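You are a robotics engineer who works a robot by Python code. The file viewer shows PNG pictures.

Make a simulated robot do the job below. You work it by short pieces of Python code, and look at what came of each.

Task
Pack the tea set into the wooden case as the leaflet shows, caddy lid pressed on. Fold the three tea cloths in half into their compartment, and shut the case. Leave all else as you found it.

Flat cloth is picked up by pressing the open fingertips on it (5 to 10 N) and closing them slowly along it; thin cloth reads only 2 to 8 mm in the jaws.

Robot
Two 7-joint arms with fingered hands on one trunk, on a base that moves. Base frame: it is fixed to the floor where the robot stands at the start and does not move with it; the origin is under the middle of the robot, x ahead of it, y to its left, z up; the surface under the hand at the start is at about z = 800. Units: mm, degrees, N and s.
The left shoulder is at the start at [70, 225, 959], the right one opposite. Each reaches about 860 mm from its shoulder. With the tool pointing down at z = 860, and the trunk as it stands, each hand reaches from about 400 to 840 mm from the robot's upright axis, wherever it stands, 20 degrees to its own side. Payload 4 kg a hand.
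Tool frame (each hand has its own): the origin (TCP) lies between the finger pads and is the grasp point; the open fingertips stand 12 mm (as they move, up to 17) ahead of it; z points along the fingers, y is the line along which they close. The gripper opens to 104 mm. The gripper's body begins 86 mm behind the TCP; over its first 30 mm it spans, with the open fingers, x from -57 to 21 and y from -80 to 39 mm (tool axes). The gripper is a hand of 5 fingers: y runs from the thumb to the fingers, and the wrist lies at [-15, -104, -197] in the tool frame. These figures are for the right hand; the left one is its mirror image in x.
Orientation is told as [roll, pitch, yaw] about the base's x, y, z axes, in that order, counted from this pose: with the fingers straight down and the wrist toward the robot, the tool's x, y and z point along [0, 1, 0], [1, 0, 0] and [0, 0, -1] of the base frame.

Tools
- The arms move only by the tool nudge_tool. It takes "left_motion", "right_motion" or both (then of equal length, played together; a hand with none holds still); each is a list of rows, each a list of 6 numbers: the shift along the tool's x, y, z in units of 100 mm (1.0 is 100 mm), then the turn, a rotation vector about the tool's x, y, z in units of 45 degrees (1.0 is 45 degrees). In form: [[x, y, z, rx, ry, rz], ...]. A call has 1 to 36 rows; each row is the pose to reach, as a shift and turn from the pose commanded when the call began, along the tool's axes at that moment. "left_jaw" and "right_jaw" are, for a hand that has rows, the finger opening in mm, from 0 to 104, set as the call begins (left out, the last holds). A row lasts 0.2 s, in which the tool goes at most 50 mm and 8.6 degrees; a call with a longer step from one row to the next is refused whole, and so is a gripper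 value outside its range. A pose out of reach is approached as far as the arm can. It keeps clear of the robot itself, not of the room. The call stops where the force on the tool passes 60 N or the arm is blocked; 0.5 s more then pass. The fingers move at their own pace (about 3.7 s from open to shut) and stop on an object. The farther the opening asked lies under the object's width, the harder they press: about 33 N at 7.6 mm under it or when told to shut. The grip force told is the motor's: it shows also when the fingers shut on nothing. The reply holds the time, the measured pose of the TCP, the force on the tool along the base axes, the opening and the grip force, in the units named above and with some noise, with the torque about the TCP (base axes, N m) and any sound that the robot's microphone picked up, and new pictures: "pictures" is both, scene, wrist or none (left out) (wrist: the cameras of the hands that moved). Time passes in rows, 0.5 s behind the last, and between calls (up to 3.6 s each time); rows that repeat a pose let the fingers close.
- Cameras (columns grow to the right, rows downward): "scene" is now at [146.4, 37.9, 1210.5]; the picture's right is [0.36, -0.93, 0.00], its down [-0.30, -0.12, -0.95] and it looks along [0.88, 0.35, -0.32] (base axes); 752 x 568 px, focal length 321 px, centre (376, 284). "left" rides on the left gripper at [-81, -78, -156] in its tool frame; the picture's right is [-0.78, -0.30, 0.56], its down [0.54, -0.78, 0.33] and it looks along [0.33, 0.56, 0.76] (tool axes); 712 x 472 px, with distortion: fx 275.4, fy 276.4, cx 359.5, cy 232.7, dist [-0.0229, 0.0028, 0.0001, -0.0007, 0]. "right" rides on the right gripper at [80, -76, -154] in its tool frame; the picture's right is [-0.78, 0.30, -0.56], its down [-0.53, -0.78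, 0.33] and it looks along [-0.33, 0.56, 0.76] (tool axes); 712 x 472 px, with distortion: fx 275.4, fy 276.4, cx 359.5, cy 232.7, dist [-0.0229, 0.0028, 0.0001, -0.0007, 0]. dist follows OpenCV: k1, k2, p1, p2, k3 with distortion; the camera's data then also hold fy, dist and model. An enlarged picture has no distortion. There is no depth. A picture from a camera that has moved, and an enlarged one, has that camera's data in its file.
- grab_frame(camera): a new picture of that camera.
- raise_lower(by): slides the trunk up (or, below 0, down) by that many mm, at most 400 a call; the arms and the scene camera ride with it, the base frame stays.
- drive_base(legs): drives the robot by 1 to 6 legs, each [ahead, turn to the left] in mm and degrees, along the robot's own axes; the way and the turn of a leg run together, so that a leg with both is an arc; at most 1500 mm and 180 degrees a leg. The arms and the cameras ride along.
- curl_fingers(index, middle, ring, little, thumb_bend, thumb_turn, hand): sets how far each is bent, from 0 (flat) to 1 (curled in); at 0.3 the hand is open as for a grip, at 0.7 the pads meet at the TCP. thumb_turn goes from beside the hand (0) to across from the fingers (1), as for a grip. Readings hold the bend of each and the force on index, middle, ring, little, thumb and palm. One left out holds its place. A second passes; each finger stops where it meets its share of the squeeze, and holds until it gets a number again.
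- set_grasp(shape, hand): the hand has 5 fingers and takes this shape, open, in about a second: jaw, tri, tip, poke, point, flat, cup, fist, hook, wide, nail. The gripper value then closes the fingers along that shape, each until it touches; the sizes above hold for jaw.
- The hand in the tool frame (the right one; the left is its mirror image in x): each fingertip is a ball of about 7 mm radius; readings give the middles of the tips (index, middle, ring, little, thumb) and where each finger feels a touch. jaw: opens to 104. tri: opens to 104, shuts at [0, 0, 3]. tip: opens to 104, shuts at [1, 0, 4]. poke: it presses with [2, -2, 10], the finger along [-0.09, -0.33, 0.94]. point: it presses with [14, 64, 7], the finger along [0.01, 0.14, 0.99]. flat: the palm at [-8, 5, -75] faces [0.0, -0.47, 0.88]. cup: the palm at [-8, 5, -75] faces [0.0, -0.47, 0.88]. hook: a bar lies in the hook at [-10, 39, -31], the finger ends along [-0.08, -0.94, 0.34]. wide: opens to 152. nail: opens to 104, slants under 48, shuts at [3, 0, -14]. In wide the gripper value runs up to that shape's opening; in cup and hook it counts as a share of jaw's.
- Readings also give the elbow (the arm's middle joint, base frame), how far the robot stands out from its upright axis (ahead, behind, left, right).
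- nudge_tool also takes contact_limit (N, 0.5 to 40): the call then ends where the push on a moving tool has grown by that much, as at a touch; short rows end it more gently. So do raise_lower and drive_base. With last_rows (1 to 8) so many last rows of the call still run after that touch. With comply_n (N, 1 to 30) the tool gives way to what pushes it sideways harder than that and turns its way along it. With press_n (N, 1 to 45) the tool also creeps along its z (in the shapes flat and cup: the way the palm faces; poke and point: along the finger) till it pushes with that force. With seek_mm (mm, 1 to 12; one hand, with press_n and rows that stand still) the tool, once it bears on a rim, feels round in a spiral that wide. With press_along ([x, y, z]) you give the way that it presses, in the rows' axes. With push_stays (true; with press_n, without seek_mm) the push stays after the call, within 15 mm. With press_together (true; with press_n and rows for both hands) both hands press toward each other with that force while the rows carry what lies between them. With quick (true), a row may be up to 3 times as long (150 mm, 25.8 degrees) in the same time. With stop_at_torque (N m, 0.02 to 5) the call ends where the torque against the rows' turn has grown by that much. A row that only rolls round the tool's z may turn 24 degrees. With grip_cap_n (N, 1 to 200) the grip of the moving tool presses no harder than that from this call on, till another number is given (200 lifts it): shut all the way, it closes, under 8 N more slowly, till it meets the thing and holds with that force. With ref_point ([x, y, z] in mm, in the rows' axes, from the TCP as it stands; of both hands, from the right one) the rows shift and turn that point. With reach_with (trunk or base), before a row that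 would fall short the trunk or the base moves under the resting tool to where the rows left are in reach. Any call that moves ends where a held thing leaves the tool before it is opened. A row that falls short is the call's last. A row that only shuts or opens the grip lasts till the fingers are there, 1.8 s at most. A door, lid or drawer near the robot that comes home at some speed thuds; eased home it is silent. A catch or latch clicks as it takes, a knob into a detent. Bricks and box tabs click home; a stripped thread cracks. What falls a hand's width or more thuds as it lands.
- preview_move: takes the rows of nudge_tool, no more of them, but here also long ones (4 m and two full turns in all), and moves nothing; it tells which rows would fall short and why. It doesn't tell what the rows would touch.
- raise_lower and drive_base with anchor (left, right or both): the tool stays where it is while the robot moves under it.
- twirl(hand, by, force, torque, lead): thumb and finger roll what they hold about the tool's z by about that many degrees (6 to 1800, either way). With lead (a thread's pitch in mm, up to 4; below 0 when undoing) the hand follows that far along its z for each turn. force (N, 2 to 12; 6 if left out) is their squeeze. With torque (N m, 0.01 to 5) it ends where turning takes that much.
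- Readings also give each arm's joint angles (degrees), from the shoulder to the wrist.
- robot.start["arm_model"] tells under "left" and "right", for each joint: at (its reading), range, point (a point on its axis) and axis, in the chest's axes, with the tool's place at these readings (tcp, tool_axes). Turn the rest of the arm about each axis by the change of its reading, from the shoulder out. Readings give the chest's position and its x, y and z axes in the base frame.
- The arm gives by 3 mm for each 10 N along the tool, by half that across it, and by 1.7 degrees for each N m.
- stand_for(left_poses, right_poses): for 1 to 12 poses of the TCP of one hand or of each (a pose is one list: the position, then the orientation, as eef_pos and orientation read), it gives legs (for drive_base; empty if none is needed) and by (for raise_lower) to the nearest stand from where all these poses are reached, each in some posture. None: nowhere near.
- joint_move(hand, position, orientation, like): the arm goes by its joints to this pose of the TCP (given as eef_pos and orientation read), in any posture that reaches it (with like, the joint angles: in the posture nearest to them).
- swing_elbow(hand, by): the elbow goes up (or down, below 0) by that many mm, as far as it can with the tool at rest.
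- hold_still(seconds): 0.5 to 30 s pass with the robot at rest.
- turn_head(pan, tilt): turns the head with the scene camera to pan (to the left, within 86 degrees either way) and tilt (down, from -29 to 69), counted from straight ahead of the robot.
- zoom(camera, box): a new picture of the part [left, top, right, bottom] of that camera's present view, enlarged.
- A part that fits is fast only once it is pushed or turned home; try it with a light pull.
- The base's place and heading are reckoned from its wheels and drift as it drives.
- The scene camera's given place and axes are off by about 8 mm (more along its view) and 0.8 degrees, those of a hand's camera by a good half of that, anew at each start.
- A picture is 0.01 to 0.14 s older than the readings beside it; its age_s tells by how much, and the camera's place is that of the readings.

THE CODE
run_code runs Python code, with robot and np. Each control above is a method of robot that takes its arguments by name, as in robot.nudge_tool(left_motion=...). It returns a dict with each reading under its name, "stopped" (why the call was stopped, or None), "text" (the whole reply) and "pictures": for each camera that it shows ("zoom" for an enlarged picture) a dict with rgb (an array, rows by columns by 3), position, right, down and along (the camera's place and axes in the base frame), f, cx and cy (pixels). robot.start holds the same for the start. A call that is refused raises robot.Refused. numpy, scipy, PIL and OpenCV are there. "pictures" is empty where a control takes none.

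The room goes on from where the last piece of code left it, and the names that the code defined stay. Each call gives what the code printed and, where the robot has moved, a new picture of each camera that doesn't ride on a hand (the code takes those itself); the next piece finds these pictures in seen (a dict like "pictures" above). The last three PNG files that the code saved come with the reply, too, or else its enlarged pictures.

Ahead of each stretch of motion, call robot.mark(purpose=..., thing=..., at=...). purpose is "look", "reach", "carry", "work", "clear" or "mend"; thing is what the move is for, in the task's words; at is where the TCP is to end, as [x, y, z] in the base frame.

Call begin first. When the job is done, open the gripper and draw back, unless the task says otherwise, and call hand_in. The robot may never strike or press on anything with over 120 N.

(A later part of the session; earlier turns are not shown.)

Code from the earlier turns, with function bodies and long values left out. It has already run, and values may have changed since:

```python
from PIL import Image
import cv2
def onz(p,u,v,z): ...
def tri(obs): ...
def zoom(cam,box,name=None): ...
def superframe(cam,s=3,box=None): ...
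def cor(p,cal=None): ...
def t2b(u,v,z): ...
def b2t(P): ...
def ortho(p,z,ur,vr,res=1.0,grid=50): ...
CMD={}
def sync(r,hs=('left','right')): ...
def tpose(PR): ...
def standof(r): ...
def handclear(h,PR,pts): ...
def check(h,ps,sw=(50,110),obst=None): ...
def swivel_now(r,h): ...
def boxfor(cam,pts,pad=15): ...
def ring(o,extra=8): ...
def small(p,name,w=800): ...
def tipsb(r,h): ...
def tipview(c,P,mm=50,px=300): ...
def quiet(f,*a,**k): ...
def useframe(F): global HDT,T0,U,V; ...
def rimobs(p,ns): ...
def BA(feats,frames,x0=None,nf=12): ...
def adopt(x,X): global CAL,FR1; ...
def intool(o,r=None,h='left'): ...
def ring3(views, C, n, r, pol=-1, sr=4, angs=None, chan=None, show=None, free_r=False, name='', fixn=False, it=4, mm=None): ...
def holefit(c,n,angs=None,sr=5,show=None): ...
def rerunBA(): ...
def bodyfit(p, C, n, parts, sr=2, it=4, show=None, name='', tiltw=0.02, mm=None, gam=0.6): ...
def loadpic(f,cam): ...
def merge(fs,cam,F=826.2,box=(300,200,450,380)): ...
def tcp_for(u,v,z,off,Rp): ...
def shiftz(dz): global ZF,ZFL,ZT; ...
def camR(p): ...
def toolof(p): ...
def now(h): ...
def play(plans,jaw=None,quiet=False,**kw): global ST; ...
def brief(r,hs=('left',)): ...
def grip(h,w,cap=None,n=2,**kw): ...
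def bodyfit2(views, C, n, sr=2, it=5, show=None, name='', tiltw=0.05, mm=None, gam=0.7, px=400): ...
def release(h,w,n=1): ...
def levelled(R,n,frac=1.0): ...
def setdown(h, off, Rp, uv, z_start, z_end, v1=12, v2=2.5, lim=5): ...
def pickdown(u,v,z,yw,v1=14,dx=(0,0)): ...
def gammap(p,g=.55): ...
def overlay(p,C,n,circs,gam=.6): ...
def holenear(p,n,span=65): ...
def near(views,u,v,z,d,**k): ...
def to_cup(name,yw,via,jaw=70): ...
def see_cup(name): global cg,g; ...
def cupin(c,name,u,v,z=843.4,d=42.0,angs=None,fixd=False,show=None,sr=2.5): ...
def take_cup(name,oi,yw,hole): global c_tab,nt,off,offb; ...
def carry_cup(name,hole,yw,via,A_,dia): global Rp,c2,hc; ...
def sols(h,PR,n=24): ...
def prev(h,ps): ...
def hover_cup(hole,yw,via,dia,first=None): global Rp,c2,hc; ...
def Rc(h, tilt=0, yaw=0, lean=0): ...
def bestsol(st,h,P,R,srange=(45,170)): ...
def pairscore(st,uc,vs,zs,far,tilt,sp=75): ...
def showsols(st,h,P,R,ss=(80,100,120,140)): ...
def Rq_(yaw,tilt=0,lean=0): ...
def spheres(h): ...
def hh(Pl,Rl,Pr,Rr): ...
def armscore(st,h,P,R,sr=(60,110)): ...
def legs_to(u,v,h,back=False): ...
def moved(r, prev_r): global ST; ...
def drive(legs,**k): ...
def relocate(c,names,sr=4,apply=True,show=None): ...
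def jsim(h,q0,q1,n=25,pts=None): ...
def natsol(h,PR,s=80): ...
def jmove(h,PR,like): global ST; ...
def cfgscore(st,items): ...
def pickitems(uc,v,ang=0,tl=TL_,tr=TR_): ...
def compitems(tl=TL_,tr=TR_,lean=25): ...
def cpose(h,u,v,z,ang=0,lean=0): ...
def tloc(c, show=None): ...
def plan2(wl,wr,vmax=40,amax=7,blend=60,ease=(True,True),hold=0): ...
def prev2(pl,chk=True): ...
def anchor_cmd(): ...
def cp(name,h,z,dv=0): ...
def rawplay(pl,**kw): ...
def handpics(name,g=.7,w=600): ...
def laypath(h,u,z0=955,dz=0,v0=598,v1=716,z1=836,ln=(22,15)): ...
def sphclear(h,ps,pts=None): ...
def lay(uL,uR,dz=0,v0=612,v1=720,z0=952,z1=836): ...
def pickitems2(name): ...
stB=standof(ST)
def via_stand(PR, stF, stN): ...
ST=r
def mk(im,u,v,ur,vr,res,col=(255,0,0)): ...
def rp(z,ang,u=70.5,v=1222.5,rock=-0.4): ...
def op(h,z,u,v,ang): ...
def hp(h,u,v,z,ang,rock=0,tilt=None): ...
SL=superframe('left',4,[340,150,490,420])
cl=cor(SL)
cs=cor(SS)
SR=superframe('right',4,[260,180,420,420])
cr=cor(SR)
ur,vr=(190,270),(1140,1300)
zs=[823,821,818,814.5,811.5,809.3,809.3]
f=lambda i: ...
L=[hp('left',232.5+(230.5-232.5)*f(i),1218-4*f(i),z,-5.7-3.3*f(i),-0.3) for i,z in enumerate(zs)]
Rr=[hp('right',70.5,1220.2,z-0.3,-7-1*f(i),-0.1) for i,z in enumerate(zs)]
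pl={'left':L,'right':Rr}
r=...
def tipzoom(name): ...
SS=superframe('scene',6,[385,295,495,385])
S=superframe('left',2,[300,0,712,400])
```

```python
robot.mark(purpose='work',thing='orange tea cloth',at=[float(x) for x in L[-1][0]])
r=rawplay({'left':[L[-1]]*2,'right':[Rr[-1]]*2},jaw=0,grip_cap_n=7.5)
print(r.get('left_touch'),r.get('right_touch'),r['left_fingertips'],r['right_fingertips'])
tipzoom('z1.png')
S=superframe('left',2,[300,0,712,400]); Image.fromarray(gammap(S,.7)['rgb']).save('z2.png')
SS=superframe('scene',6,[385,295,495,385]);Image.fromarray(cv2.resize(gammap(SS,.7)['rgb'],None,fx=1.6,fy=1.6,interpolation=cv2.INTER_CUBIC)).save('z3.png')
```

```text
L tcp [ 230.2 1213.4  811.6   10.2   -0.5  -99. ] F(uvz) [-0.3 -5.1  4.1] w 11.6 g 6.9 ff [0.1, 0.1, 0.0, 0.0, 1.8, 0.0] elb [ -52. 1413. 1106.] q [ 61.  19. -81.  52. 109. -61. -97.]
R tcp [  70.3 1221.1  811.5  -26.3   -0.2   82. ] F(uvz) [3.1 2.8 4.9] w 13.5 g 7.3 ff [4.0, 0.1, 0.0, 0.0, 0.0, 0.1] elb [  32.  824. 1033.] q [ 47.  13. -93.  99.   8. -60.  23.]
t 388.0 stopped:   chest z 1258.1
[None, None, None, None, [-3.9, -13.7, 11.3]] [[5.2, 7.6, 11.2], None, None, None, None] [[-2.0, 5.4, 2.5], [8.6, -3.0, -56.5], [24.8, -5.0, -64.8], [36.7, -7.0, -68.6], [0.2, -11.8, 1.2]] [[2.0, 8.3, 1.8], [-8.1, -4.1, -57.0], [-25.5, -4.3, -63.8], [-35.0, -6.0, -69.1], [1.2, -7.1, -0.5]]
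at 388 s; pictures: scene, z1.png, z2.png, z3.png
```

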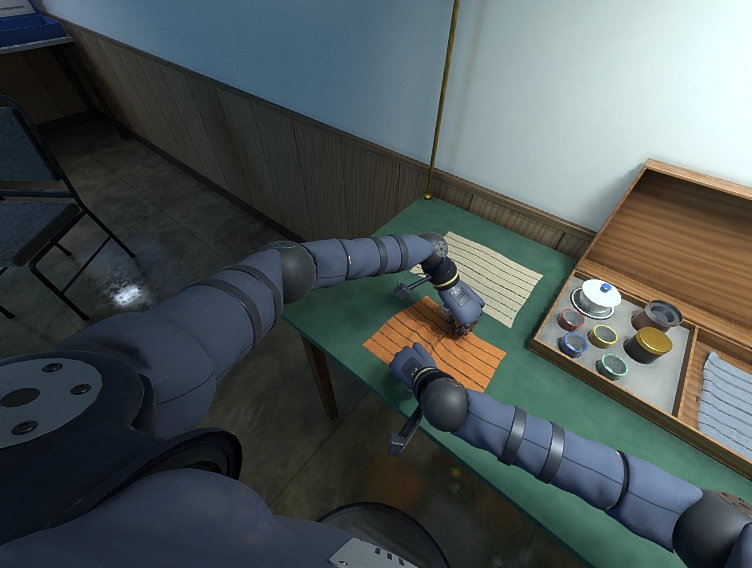

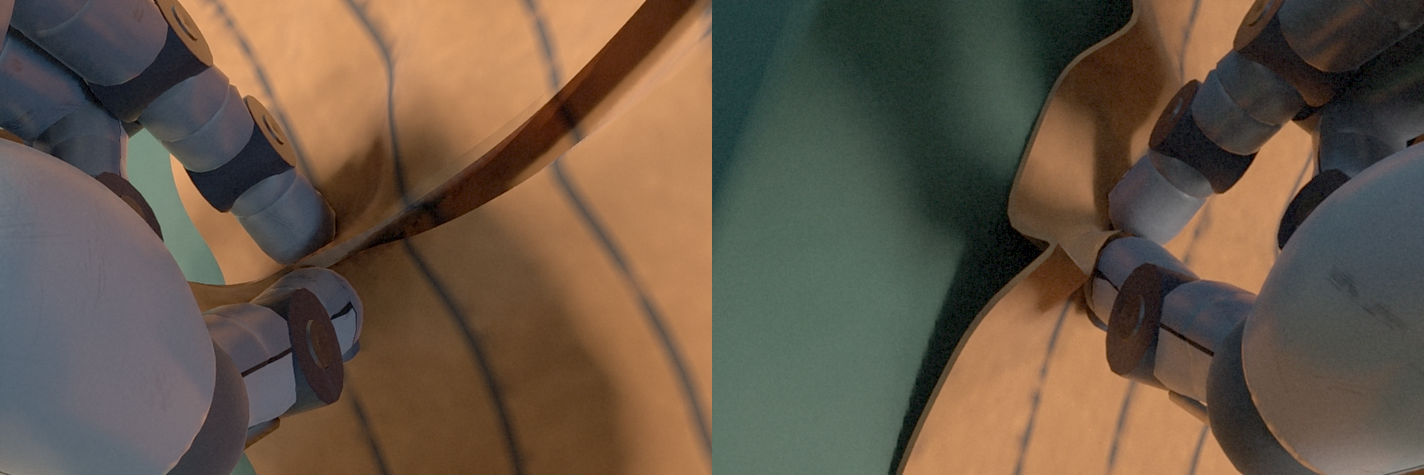

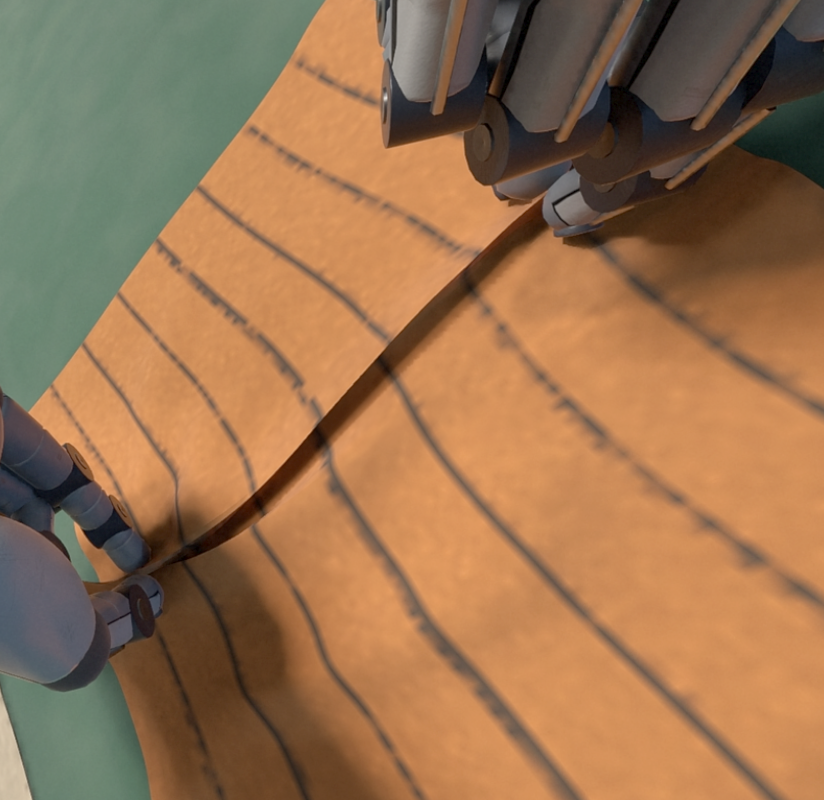

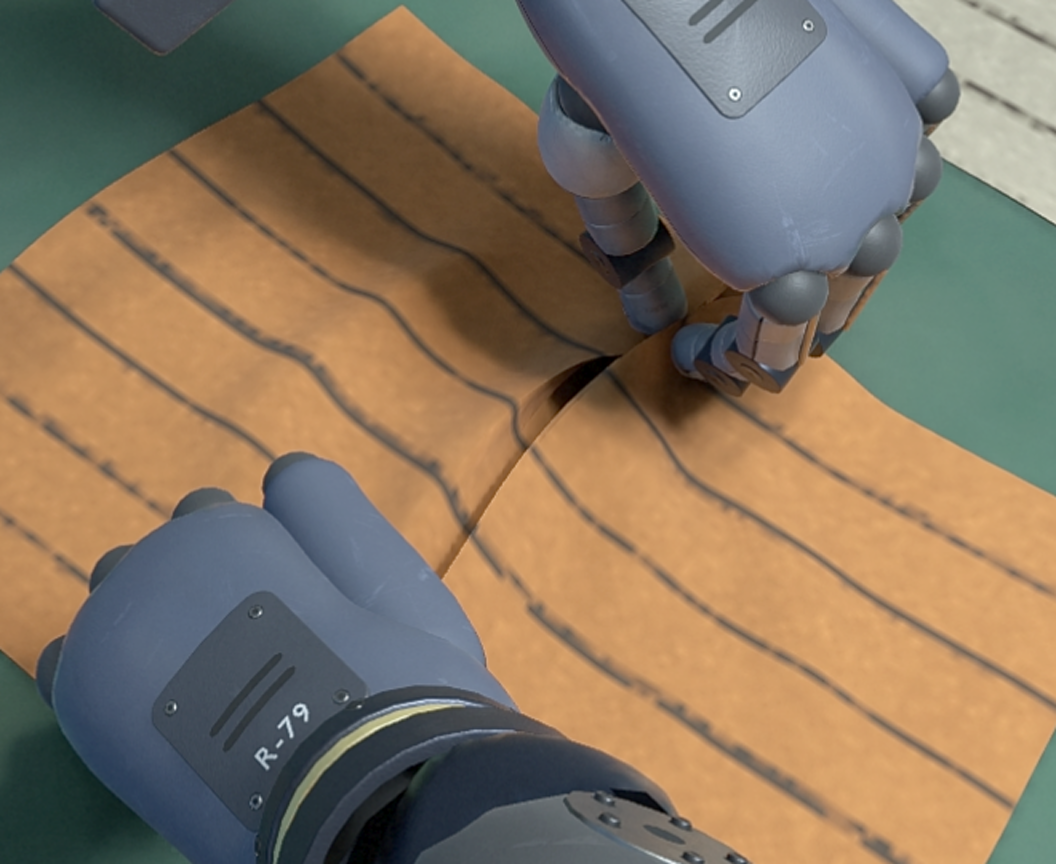

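```python
zs=[811.5,814,818,824,832,842,853,863,870,873]
f=lambda i:max(0,(i-3)/6)
L=[hp('left',230.5-2*f(i),1214+1*f(i),z,-9+5*f(i),-0.3) for i,z in enumerate(zs)]
Rr=[hp('right',70.5+1*f(i),1220.5,z,-8+4*f(i),-0.1) for i,z in enumerate(zs)]
robot.mark(purpose='carry',thing='orange tea cloth',at=[float(x) for x in t2b(228,1215,1005)])
r=rawplay({'left':L,'right':Rr},grip_cap_n=8.5)
print(r['left_fingertips'][0],r['left_fingertips'][4],r['right_fingertips'][0],r['right_fingertips'][4])
a=handpics('z0.png',w=750);tipzoom('z1.png')
```

```text
L tcp [ 229.  1214.   861.5   10.1   -0.4  -95.8] F(uvz) [-0.  -5.3 -3.2] w 5.0 g 3.7 ff [0.0, 0.0, 0.0, 0.1, 0.1, 0.1] elb [ -59. 1440. 1126.] q [ 64.  24. -80.  63. 106. -60. -86.]
R tcp [  71.  1220.2  861.1  -26.2    0.    84.5] F(uvz) [ 4.4  0.3 -1.8] w 0.0 g 2.6 ff [0.0, 0.1, 0.1, 0.0, 0.0, 0.0] elb [  50.  819. 1054.] q [ 51.  14. -91. 106.  14. -64.  19.]
t 390.0 stopped: stopped in row 8 (right hand): the held thing left the tool; the commanded pose is now the  chest z 1258.0
[-2.7, 3.2, 3.2] [0.5, -10.6, 2.0] [0.7, 6.3, 4.8] [0.7, -7.2, 2.9]
at 392 s; pictures: scene, z0.png, z1.png
```

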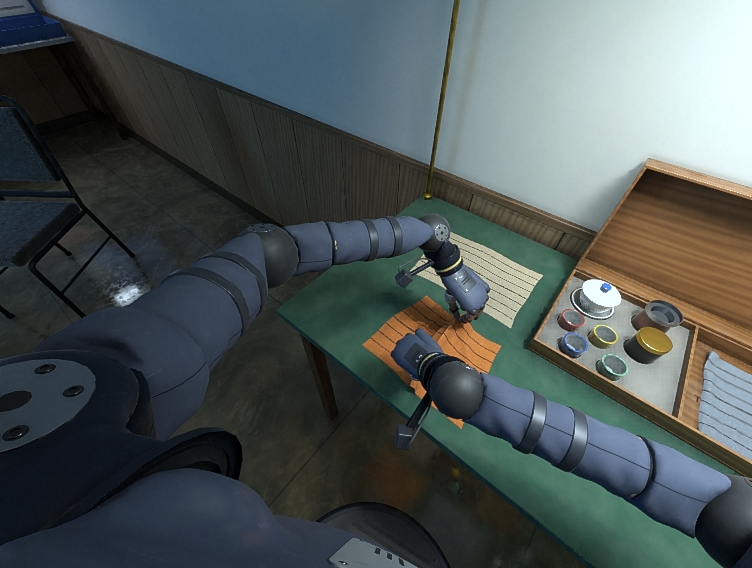

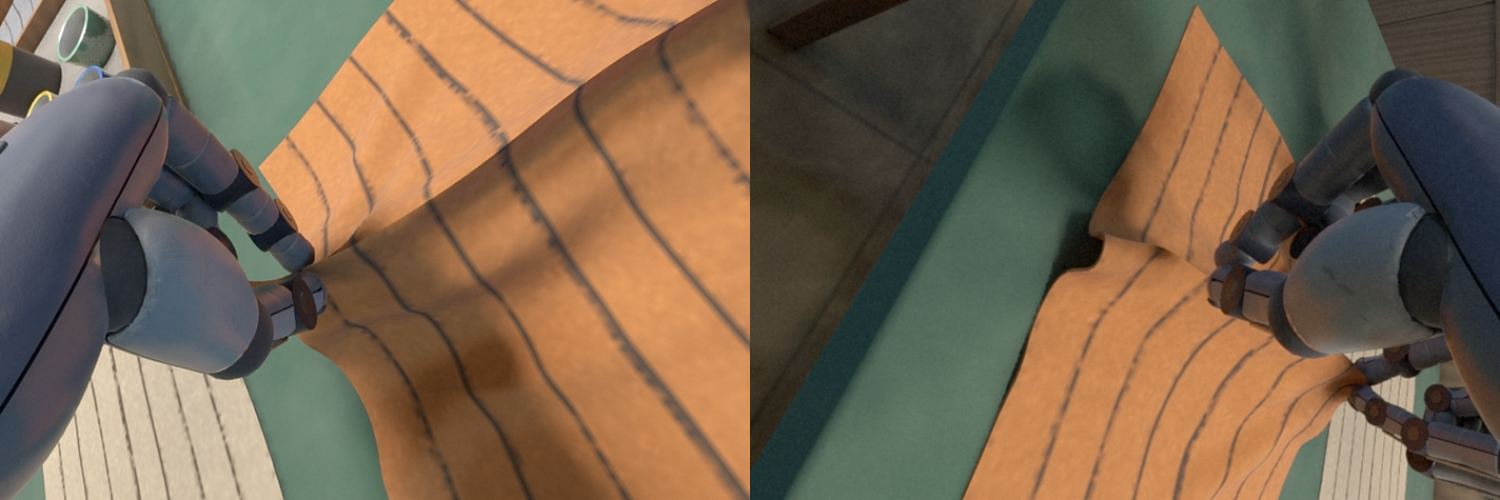

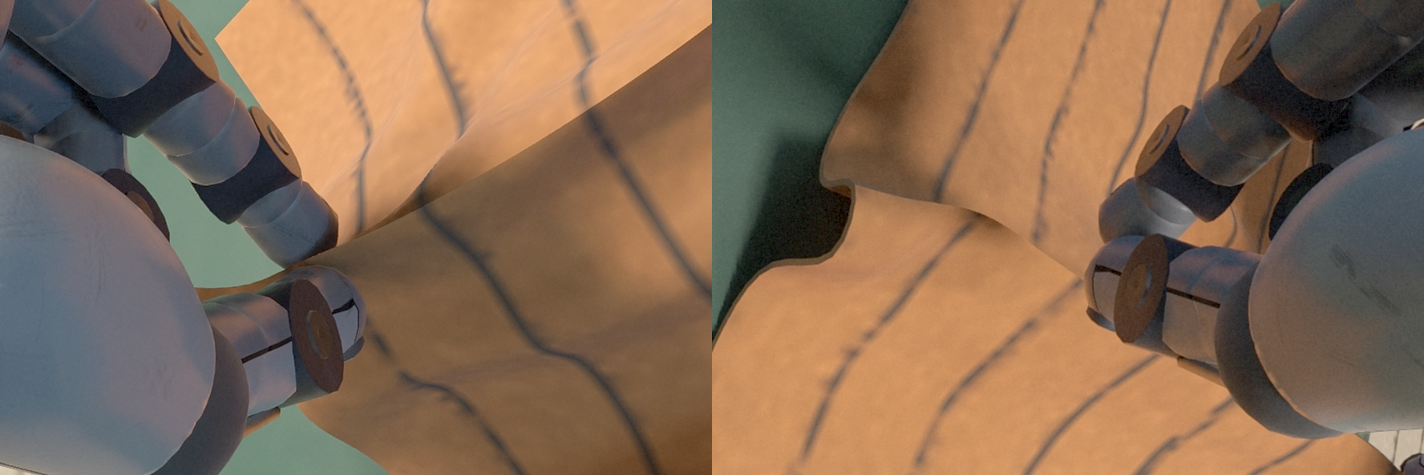

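```python
sync(r)
SL=superframe('left',4,[480,60,660,240]);cl=cor(SL)
SR=superframe('right',4,[250,200,430,380]);cr=cor(SR)
Image.fromarray(np.hstack([gammap(SL,.7)['rgb'],gammap(SR,.7)['rgb']])).save('z1.png')
print(SL['rgb'].shape,SR['rgb'].shape)
SS=superframe('scene',6,[355,290,515,440]);cs=cor(SS);Image.fromarray(gammap(SS,.7)['rgb']).save('z3.png')
```

```text
(720, 720, 3) (720, 720, 3)
at 393 s; pictures: z1.png, z3.png
```

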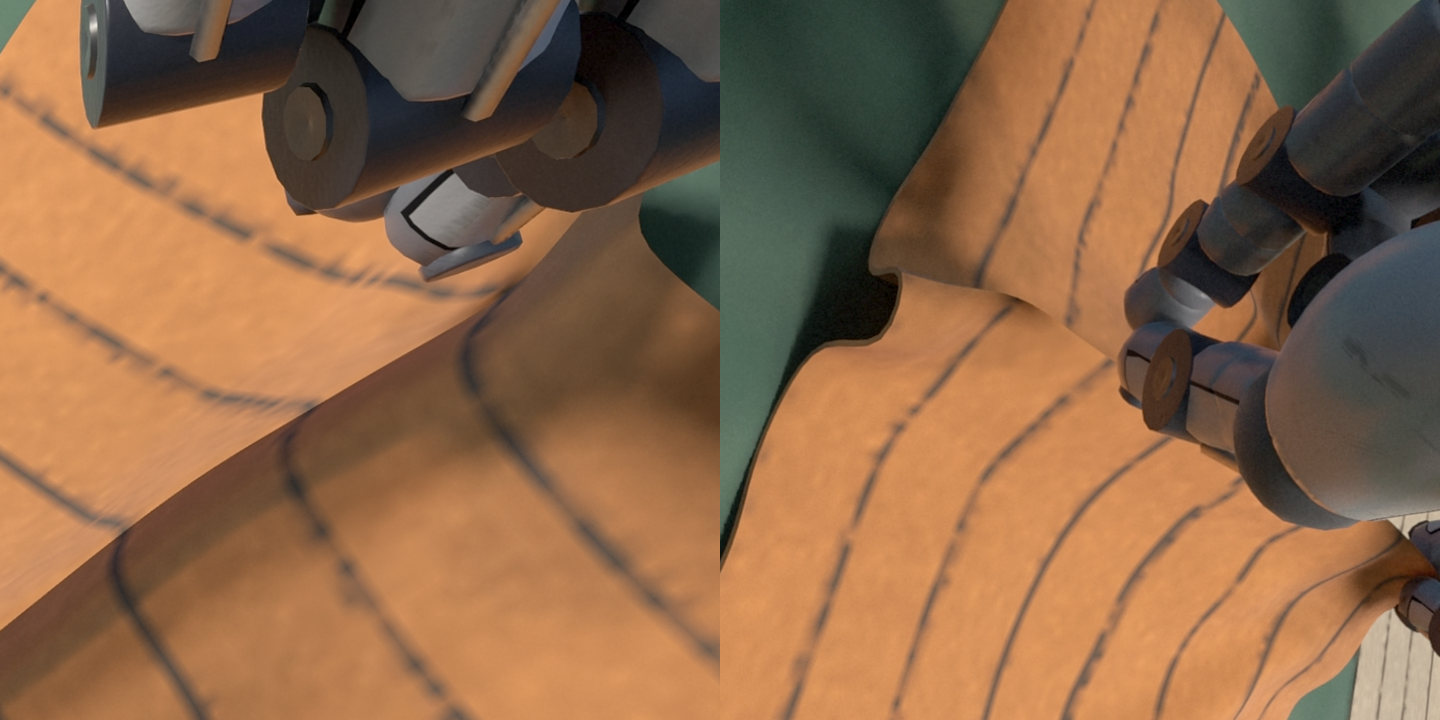

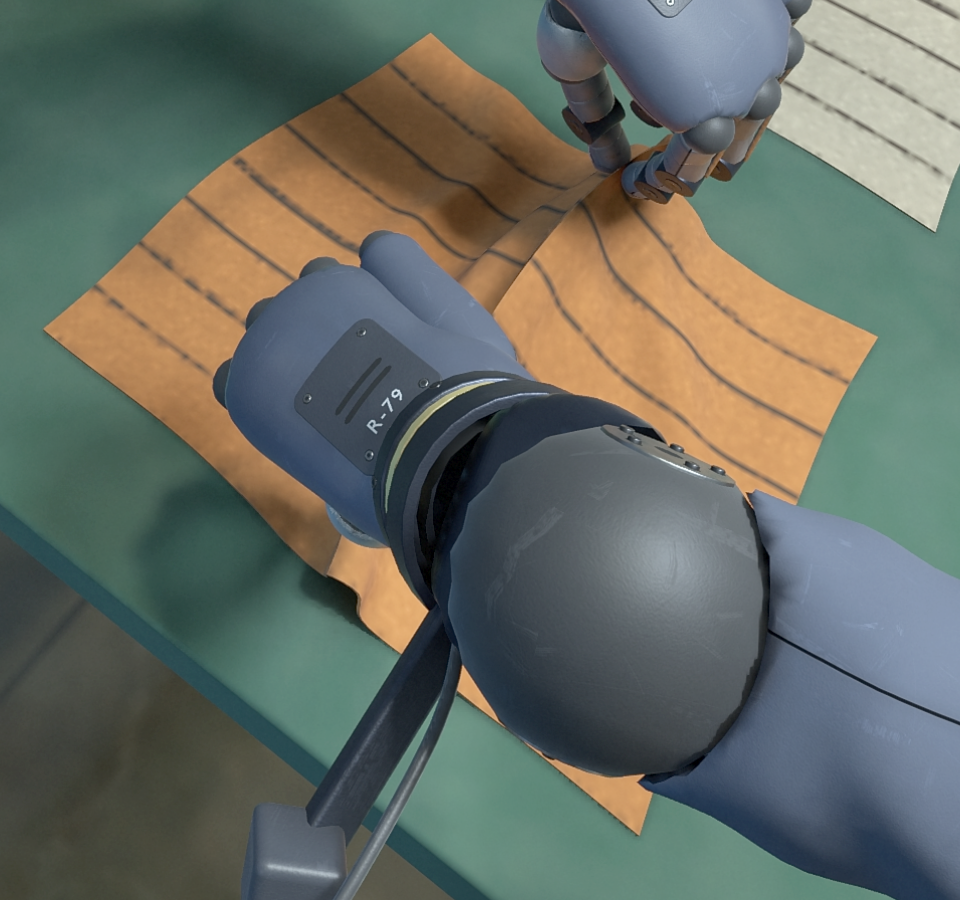

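```python
for a,b in (((497,303),(292,303)),((303,420),(388,362)),((126,530),(447,441))):
    X,e=tri([(cl,*a),(cr,*b)]);print(b2t(X).round(1),e)
X,e=tri([(cs,330,575),(cr,180,275)]);print('edge crest',b2t(X).round(1),e)
X,e=tri([(cs,359,597),(cr,160,340)]);print('edge foot',b2t(X).round(1),e)
for z in (802,806,810):
    print(z,'L foot',b2t(onz(cl,466,365,z)).round(),b2t(onz(cl,500,430,z)).round(),'R foot',b2t(onz(cr,185,425,z)).round(),b2t(onz(cr,258,285,z)).round())
ur,vr=(0,290),(1050,1410)
Image.fromarray(ortho(gammap(cs,.8),802,ur,vr,res=.35,grid=50)).save('o1.png')
```

```text
[  67.1 1223.1  824.1] [0.3, 0.3]
[  93.3 1222.1  831.3] [0.0, 0.0]
[ 120.1 1216.4  831.8] [1.6, 1.6]
edge crest [  39.9 1214.7  821.9] [0.3, 0.3]
edge foot [  39.2 1202.1  824.2] [0.2, 0.2]
802 L foot [  69. 1218.  802.] [  74. 1229.  802.] R foot [  73. 1198.  802.] [  79. 1232.  802.]
806 L foot [  70. 1220.  806.] [  75. 1231.  806.] R foot [  69. 1197.  806.] [  75. 1230.  806.]
810 L foot [  71. 1222.  810.] [  76. 1232.  810.] R foot [  65. 1196.  810.] [  71. 1228.  810.]
at 393 s; pictures: o1.png
```

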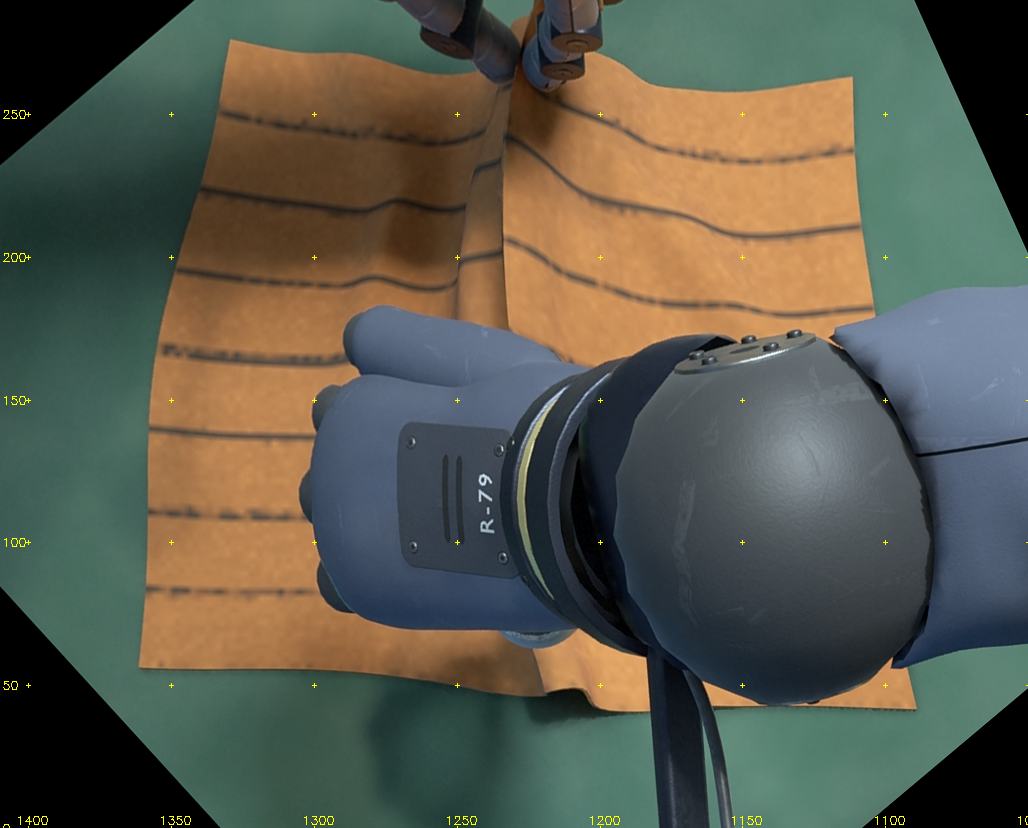

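```python
zs=[860,858,855,851,846,840,834,828,822,817,814,812.6,812.6]
f=lambda i:min(1,(i+1)/6)
Rr=[hp('right',71+4*f(i),1220.2-3*f(i),z,-5.5+2*f(i),-0.1) for i,z in enumerate(zs)]
if prev('right',Rr):
    robot.mark(purpose='mend',thing='orange tea cloth',at=[float(x) for x in Rr[-1][0]])
    r=rawplay({'right':Rr},jaw=40,grip_cap_n=7.5)
    print(r.get('right_touch'))
    tipzoom('z0.png')
    S=superframe('left',4,[480,60,660,240]); Image.fromarray(gammap(S,.7)['rgb']).save('z2.png')
```

```text
['every row is in reach']
R tcp [  75.1 1217.1  812.3  -26.2    0.1   86.5] F(uvz) [ 3.6  2.5 -1.2] w 36.0 g 3.7 ff [0.0, 0.0, 0.0, 0.0, 0.0, 0.0] elb [  36.  812. 1038.] q [ 48.  15. -93. 100.  11. -56.  18.]
t 396.5 stopped:   chest z 1258.0
None
at 397 s; pictures: scene, z0.png, z2.png
```

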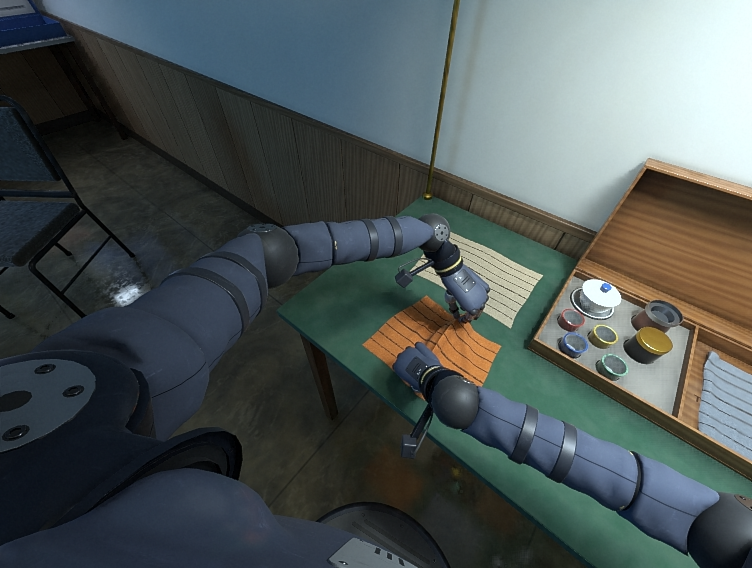

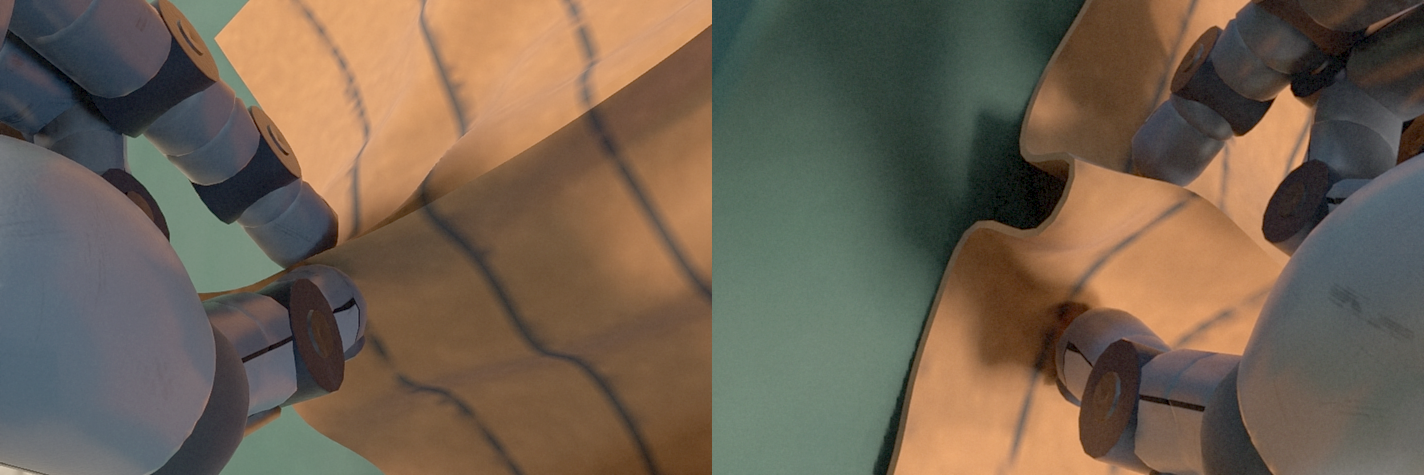

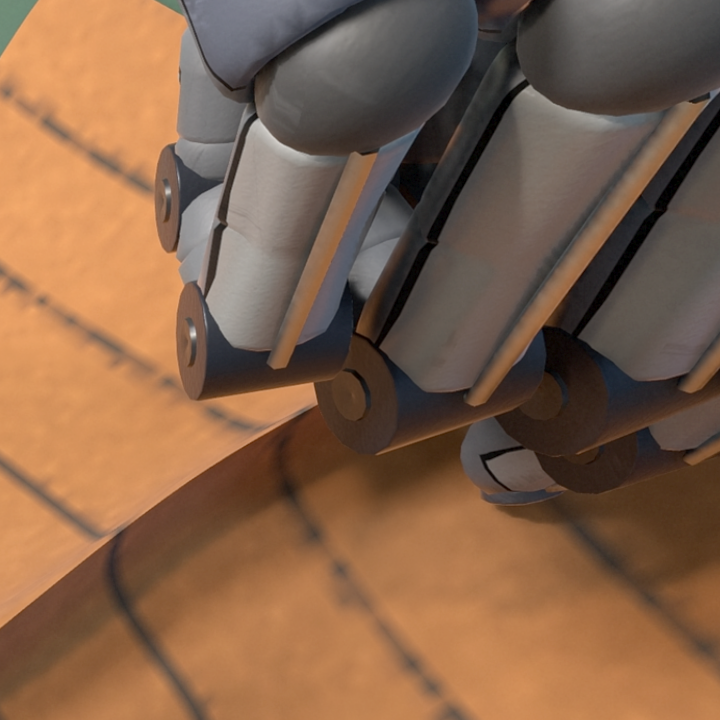

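```python
robot.mark(purpose='work',thing='orange tea cloth',at=[float(x) for x in Rr[-1][0]])
r=rawplay({'right':[Rr[-1]]*2},jaw=0,grip_cap_n=7.5)
print(r.get('right_touch'),r['right_fingertips'][0],r['right_fingertips'][4]);brief(r,('left',))
tipzoom('z0.png')
```

```text
R tcp [  75.  1217.4  813.   -26.2    0.1   86.5] F(uvz) [3.4 3.6 1. ] w 0.0 g 3.5 ff [0.0, 0.0, 0.1, 0.0, 0.4, 0.1] elb [  36.  812. 1039.] q [ 48.  15. -93. 100.  11. -56.  18.]
t 398.9 stopped:   chest z 1258.0
[None, None, None, None, [3.0, -14.6, 12.5]] [1.4, 3.9, 4.2] [-0.6, -10.3, 4.3]
L tcp [ 228.9 1214.3  861.3   10.1   -0.5  -95.8] F(uvz) [ 0.2 -7.  -2.4] w 4.6 g 3.7 ff [0.0, 0.0, 0.0, 0.0, 0.0, 0.1] elb [ -59. 1440. 1126.] q [ 64.  24. -80.  63. 106. -60. -86.]
t 398.9 stopped:   chest z 1258.0
at 399 s; pictures: scene, z0.png
```

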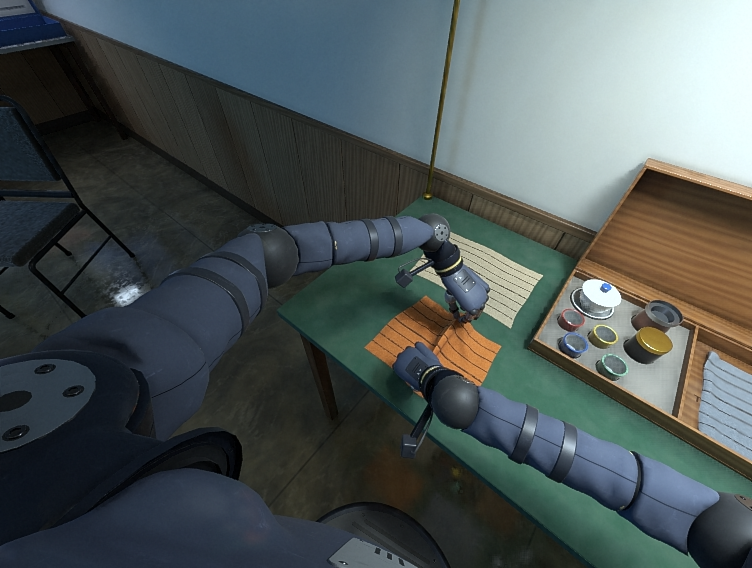

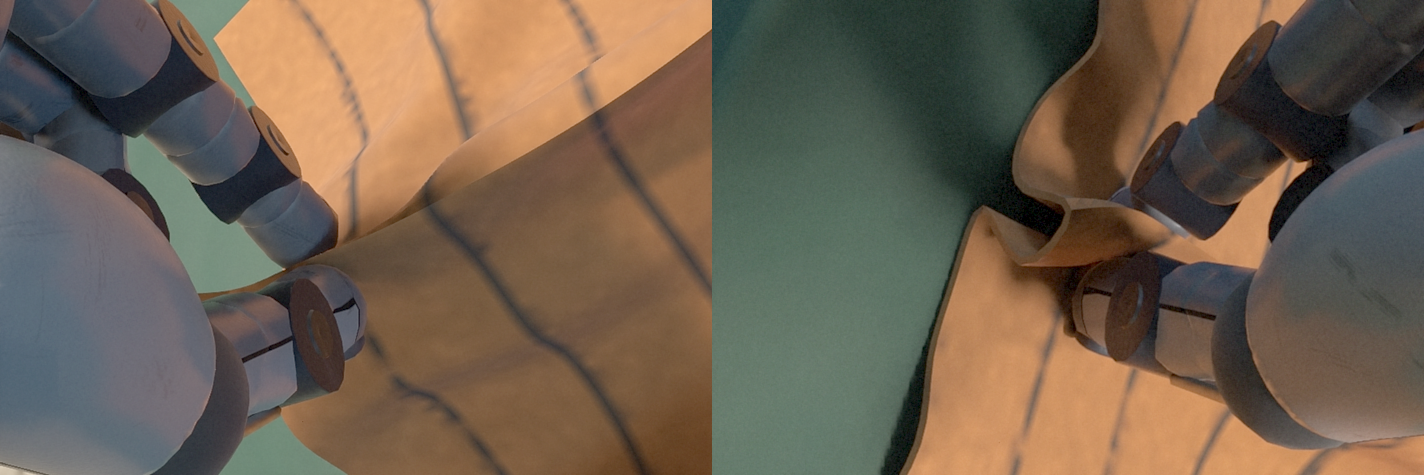

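```python
print(tpose(CMD['left']),tpose(CMD['right']))
zr=[814,818,825,835,848,863,880,898,916,934,952,970,985,996,1002,1005]
zl=[861.5,861.5,861.5,862,865,872,884,899,916,934,952,970,985,996,1002,1005]
f=lambda i:min(1,(i+1)/8)
L=[hp('left',229-1*f(i),1214+1*f(i),z,-5.8+4.8*f(i),-0.3) for i,z in enumerate(zl)]
Rr=[hp('right',75,1217.3,z,-3.5+2.5*f(i),-0.1) for i,z in enumerate(zr)]
pl={'left':L,'right':Rr}
if prev2(pl):
    robot.mark(purpose='work',thing='orange tea cloth',at=[float(x) for x in L[-1][0]])
    r=rawplay(pl,grip_cap_n=14)
    print(r['left_fingertips'][0],r['left_fingertips'][4],r['right_fingertips'][0],r['right_fingertips'][4])
    a=handpics('z0.png',w=750);tipzoom('z1.png')
```

```text
[ 229.  1214.   861.5   10.1   -0.4  -95.8] [  75.  1217.2  812.6  -26.    -0.1   86.5]
['every row is in reach']
rows 16 hand gap 49
L tcp [ 227.9 1215.3 1005.1   10.1   -0.4  -91.2] F(uvz) [-0.4 -5.6 -1.8] w 3.3 g 6.5 ff [0.0, 0.1, 0.1, 0.1, 0.1, 0.1] elb [ -60. 1475. 1191.] q [ 76.  31. -77.  78. 106. -66. -67.]
R tcp [  75.  1217.9 1004.9  -26.2    0.1   88.8] F(uvz) [ 3.4  3.8 -1.6] w 0.0 g 13.9 ff [0.1, 0.1, 0.0, 0.0, 0.0, 0.0] elb [  94.  826. 1129.] q [ 66.  15. -81. 118.  35. -75.  15.]
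t 402.4 stopped:   chest z 1258.2
[-2.9, 2.7, 2.8] [0.2, -11.7, 1.8] [1.4, 3.9, 4.2] [-1.1, -8.2, 4.4]
at 404 s; pictures: scene, z0.png, z1.png
```

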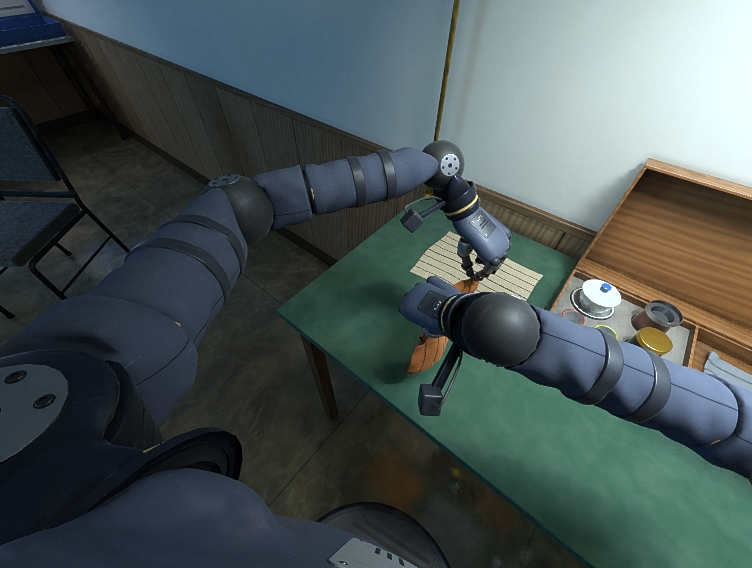

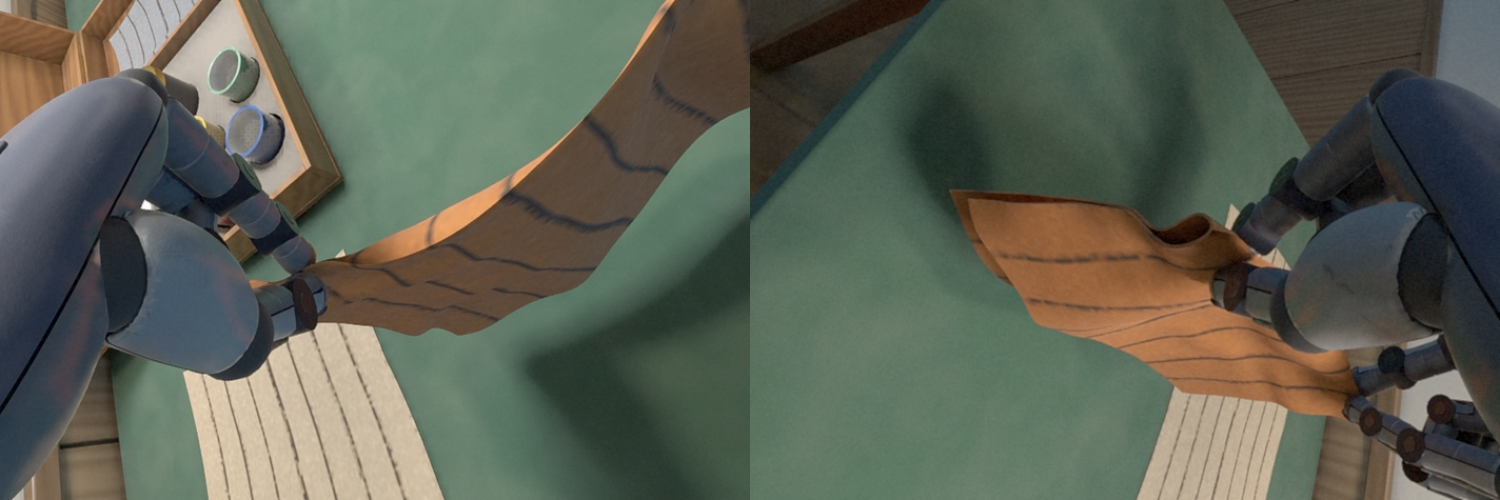

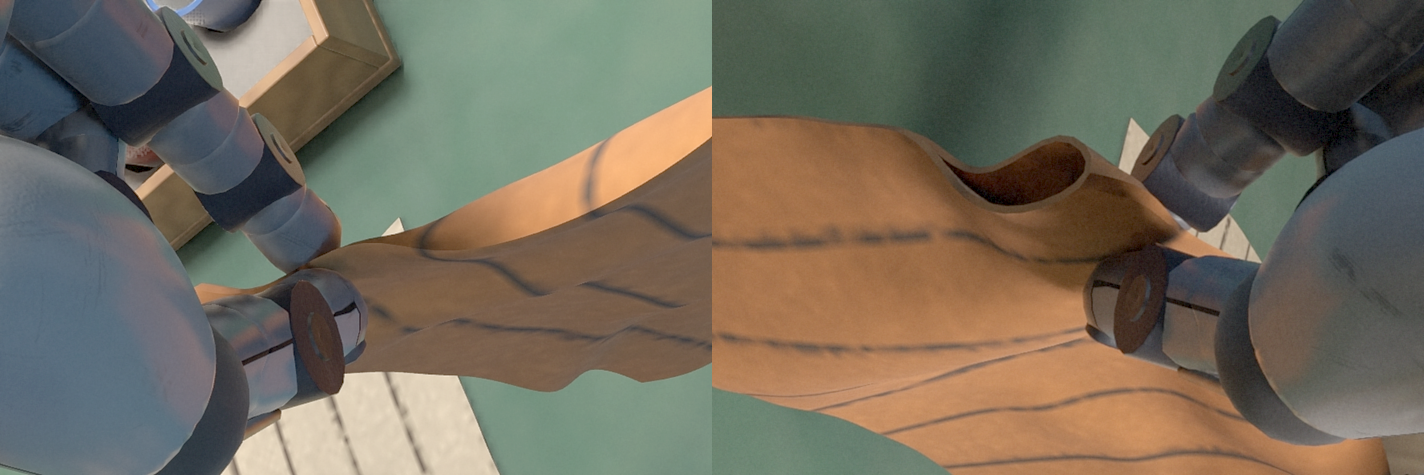

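```python
print(np.round(standof(ST),1)); print(legs_to(*stB[:3]))
SS=superframe('scene',4,[380,250,520,400]);cs=cor(SS);Image.fromarray(cv2.resize(gammap(SS,.8)['rgb'],None,fx=1.5,fy=1.5)).save('z3.png')
SR=superframe('right',2,[200,180,520,420]);cr=cor(SR);Image.fromarray(gammap(SR,.7)['rgb']).save('z1.png')
```

```text
[-326.6 1030.7   12.4 1258.2]
[[0, -48.911250273068646], [198.11991105718496, 0], [0, 0.27108622463771326]]
at 404 s; pictures: z3.png, z1.png
```

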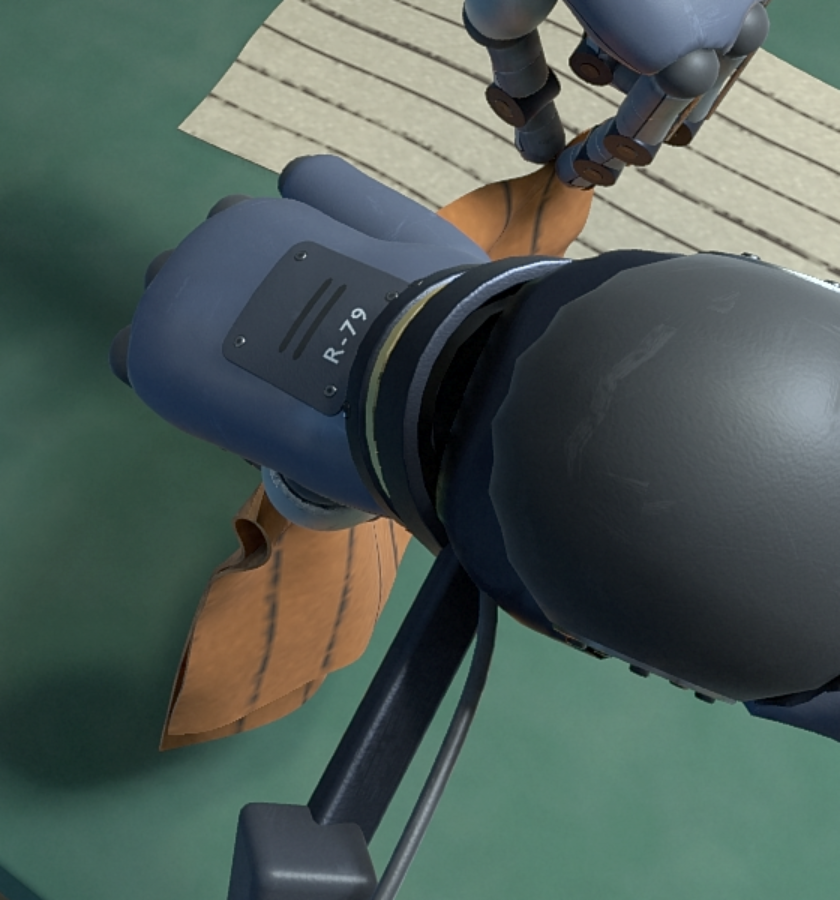

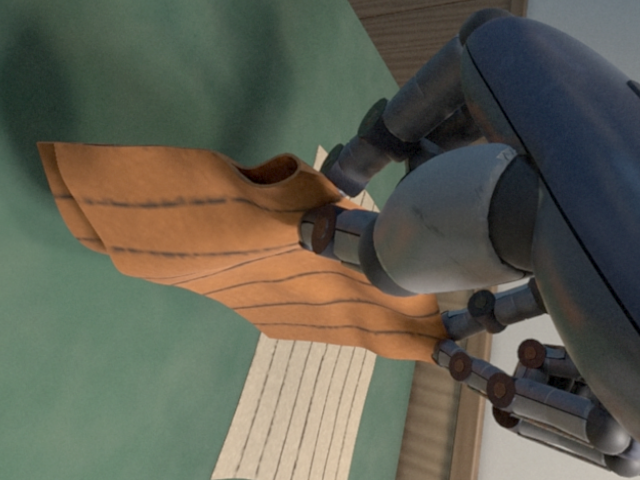

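```python
X,e=tri([(cs,160/1.5,750/1.5),(cr,38,142)]);print('corner long',b2t(X).round(1),e)
X,e=tri([(cs,168/1.5,735/1.5),(cr,55,143)]);print('corner short',b2t(X).round(1),e)
r=rawplay({'right':[CMD['right']]},grip_cap_n=10.5)
print(r['right_fingertips'][0],r['right_fingertips'][4])
robot.mark(purpose='carry',thing='orange tea cloth',at=[float(x) for x in t2b(340,620,1005)])
r=drive([[0,-48.7],[198,0]])
print(r['left_fingertips'][0],r['left_fingertips'][4],r['right_fingertips'][0],r['right_fingertips'][4])
SS=superframe('scene',3,[200,120,660,470]); c=cor(SS); th,t_=tloc(c)
a=handpics('z0.png',w=750)
```

```text
corner long [  37.4 1224.7  864.6] [0.6, 0.6]
corner short [  34.2 1221.2  885.5] [0.6, 0.6]
R tcp [  75.1 1217.9 1004.7  -26.2    0.1   88.8] F(uvz) [ 3.7  3.4 -1.3] w 0.0 g 11.2 ff [0.1, 0.0, 0.0, 0.0, 0.0, 0.0] elb [  94.  826. 1129.] q [ 66.  15. -81. 118.  35. -75.  15.]
t 404.7 stopped:   chest z 1258.2
[2.0, 4.7, 3.3] [-2.6, -7.7, 2.3]
L tcp [ 344.9  619.4 1003.9   10.    -0.5 -139.6] F(uvz) [-4.2 -2.5 -0.3] w 3.3 g 6.5 ff [0.0, 0.1, 0.0, 0.1, 0.1, 0.0] elb [ 347. 1007. 1191.] q [ 76.  31. -77.  78. 106. -66. -67.]
R tcp [ 244.5  735.5 1004.2  -25.8   -0.1   40.4] F(uvz) [ 2.3 -1.6 -2.3] w 0.0 g 10.9 ff [0.0, 0.0, 0.0, 0.0, 0.0, 0.0] elb [ -37.  461. 1128.] q [ 66.  15. -81. 118.  35. -75.  15.]
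t 409.0 stopped:   chest z 1258.1
[-161.5  911.1  -36.  1258.1]
[-2.9, 2.7, 2.8] [0.2, -11.7, 1.8] [3.9, 3.4, 3.8] [0.9, -9.3, 4.4]
tloc -0.32 shift at case [-0.8 -3.9] n 9 res 0.3
at 411 s; pictures: scene, z0.png
```

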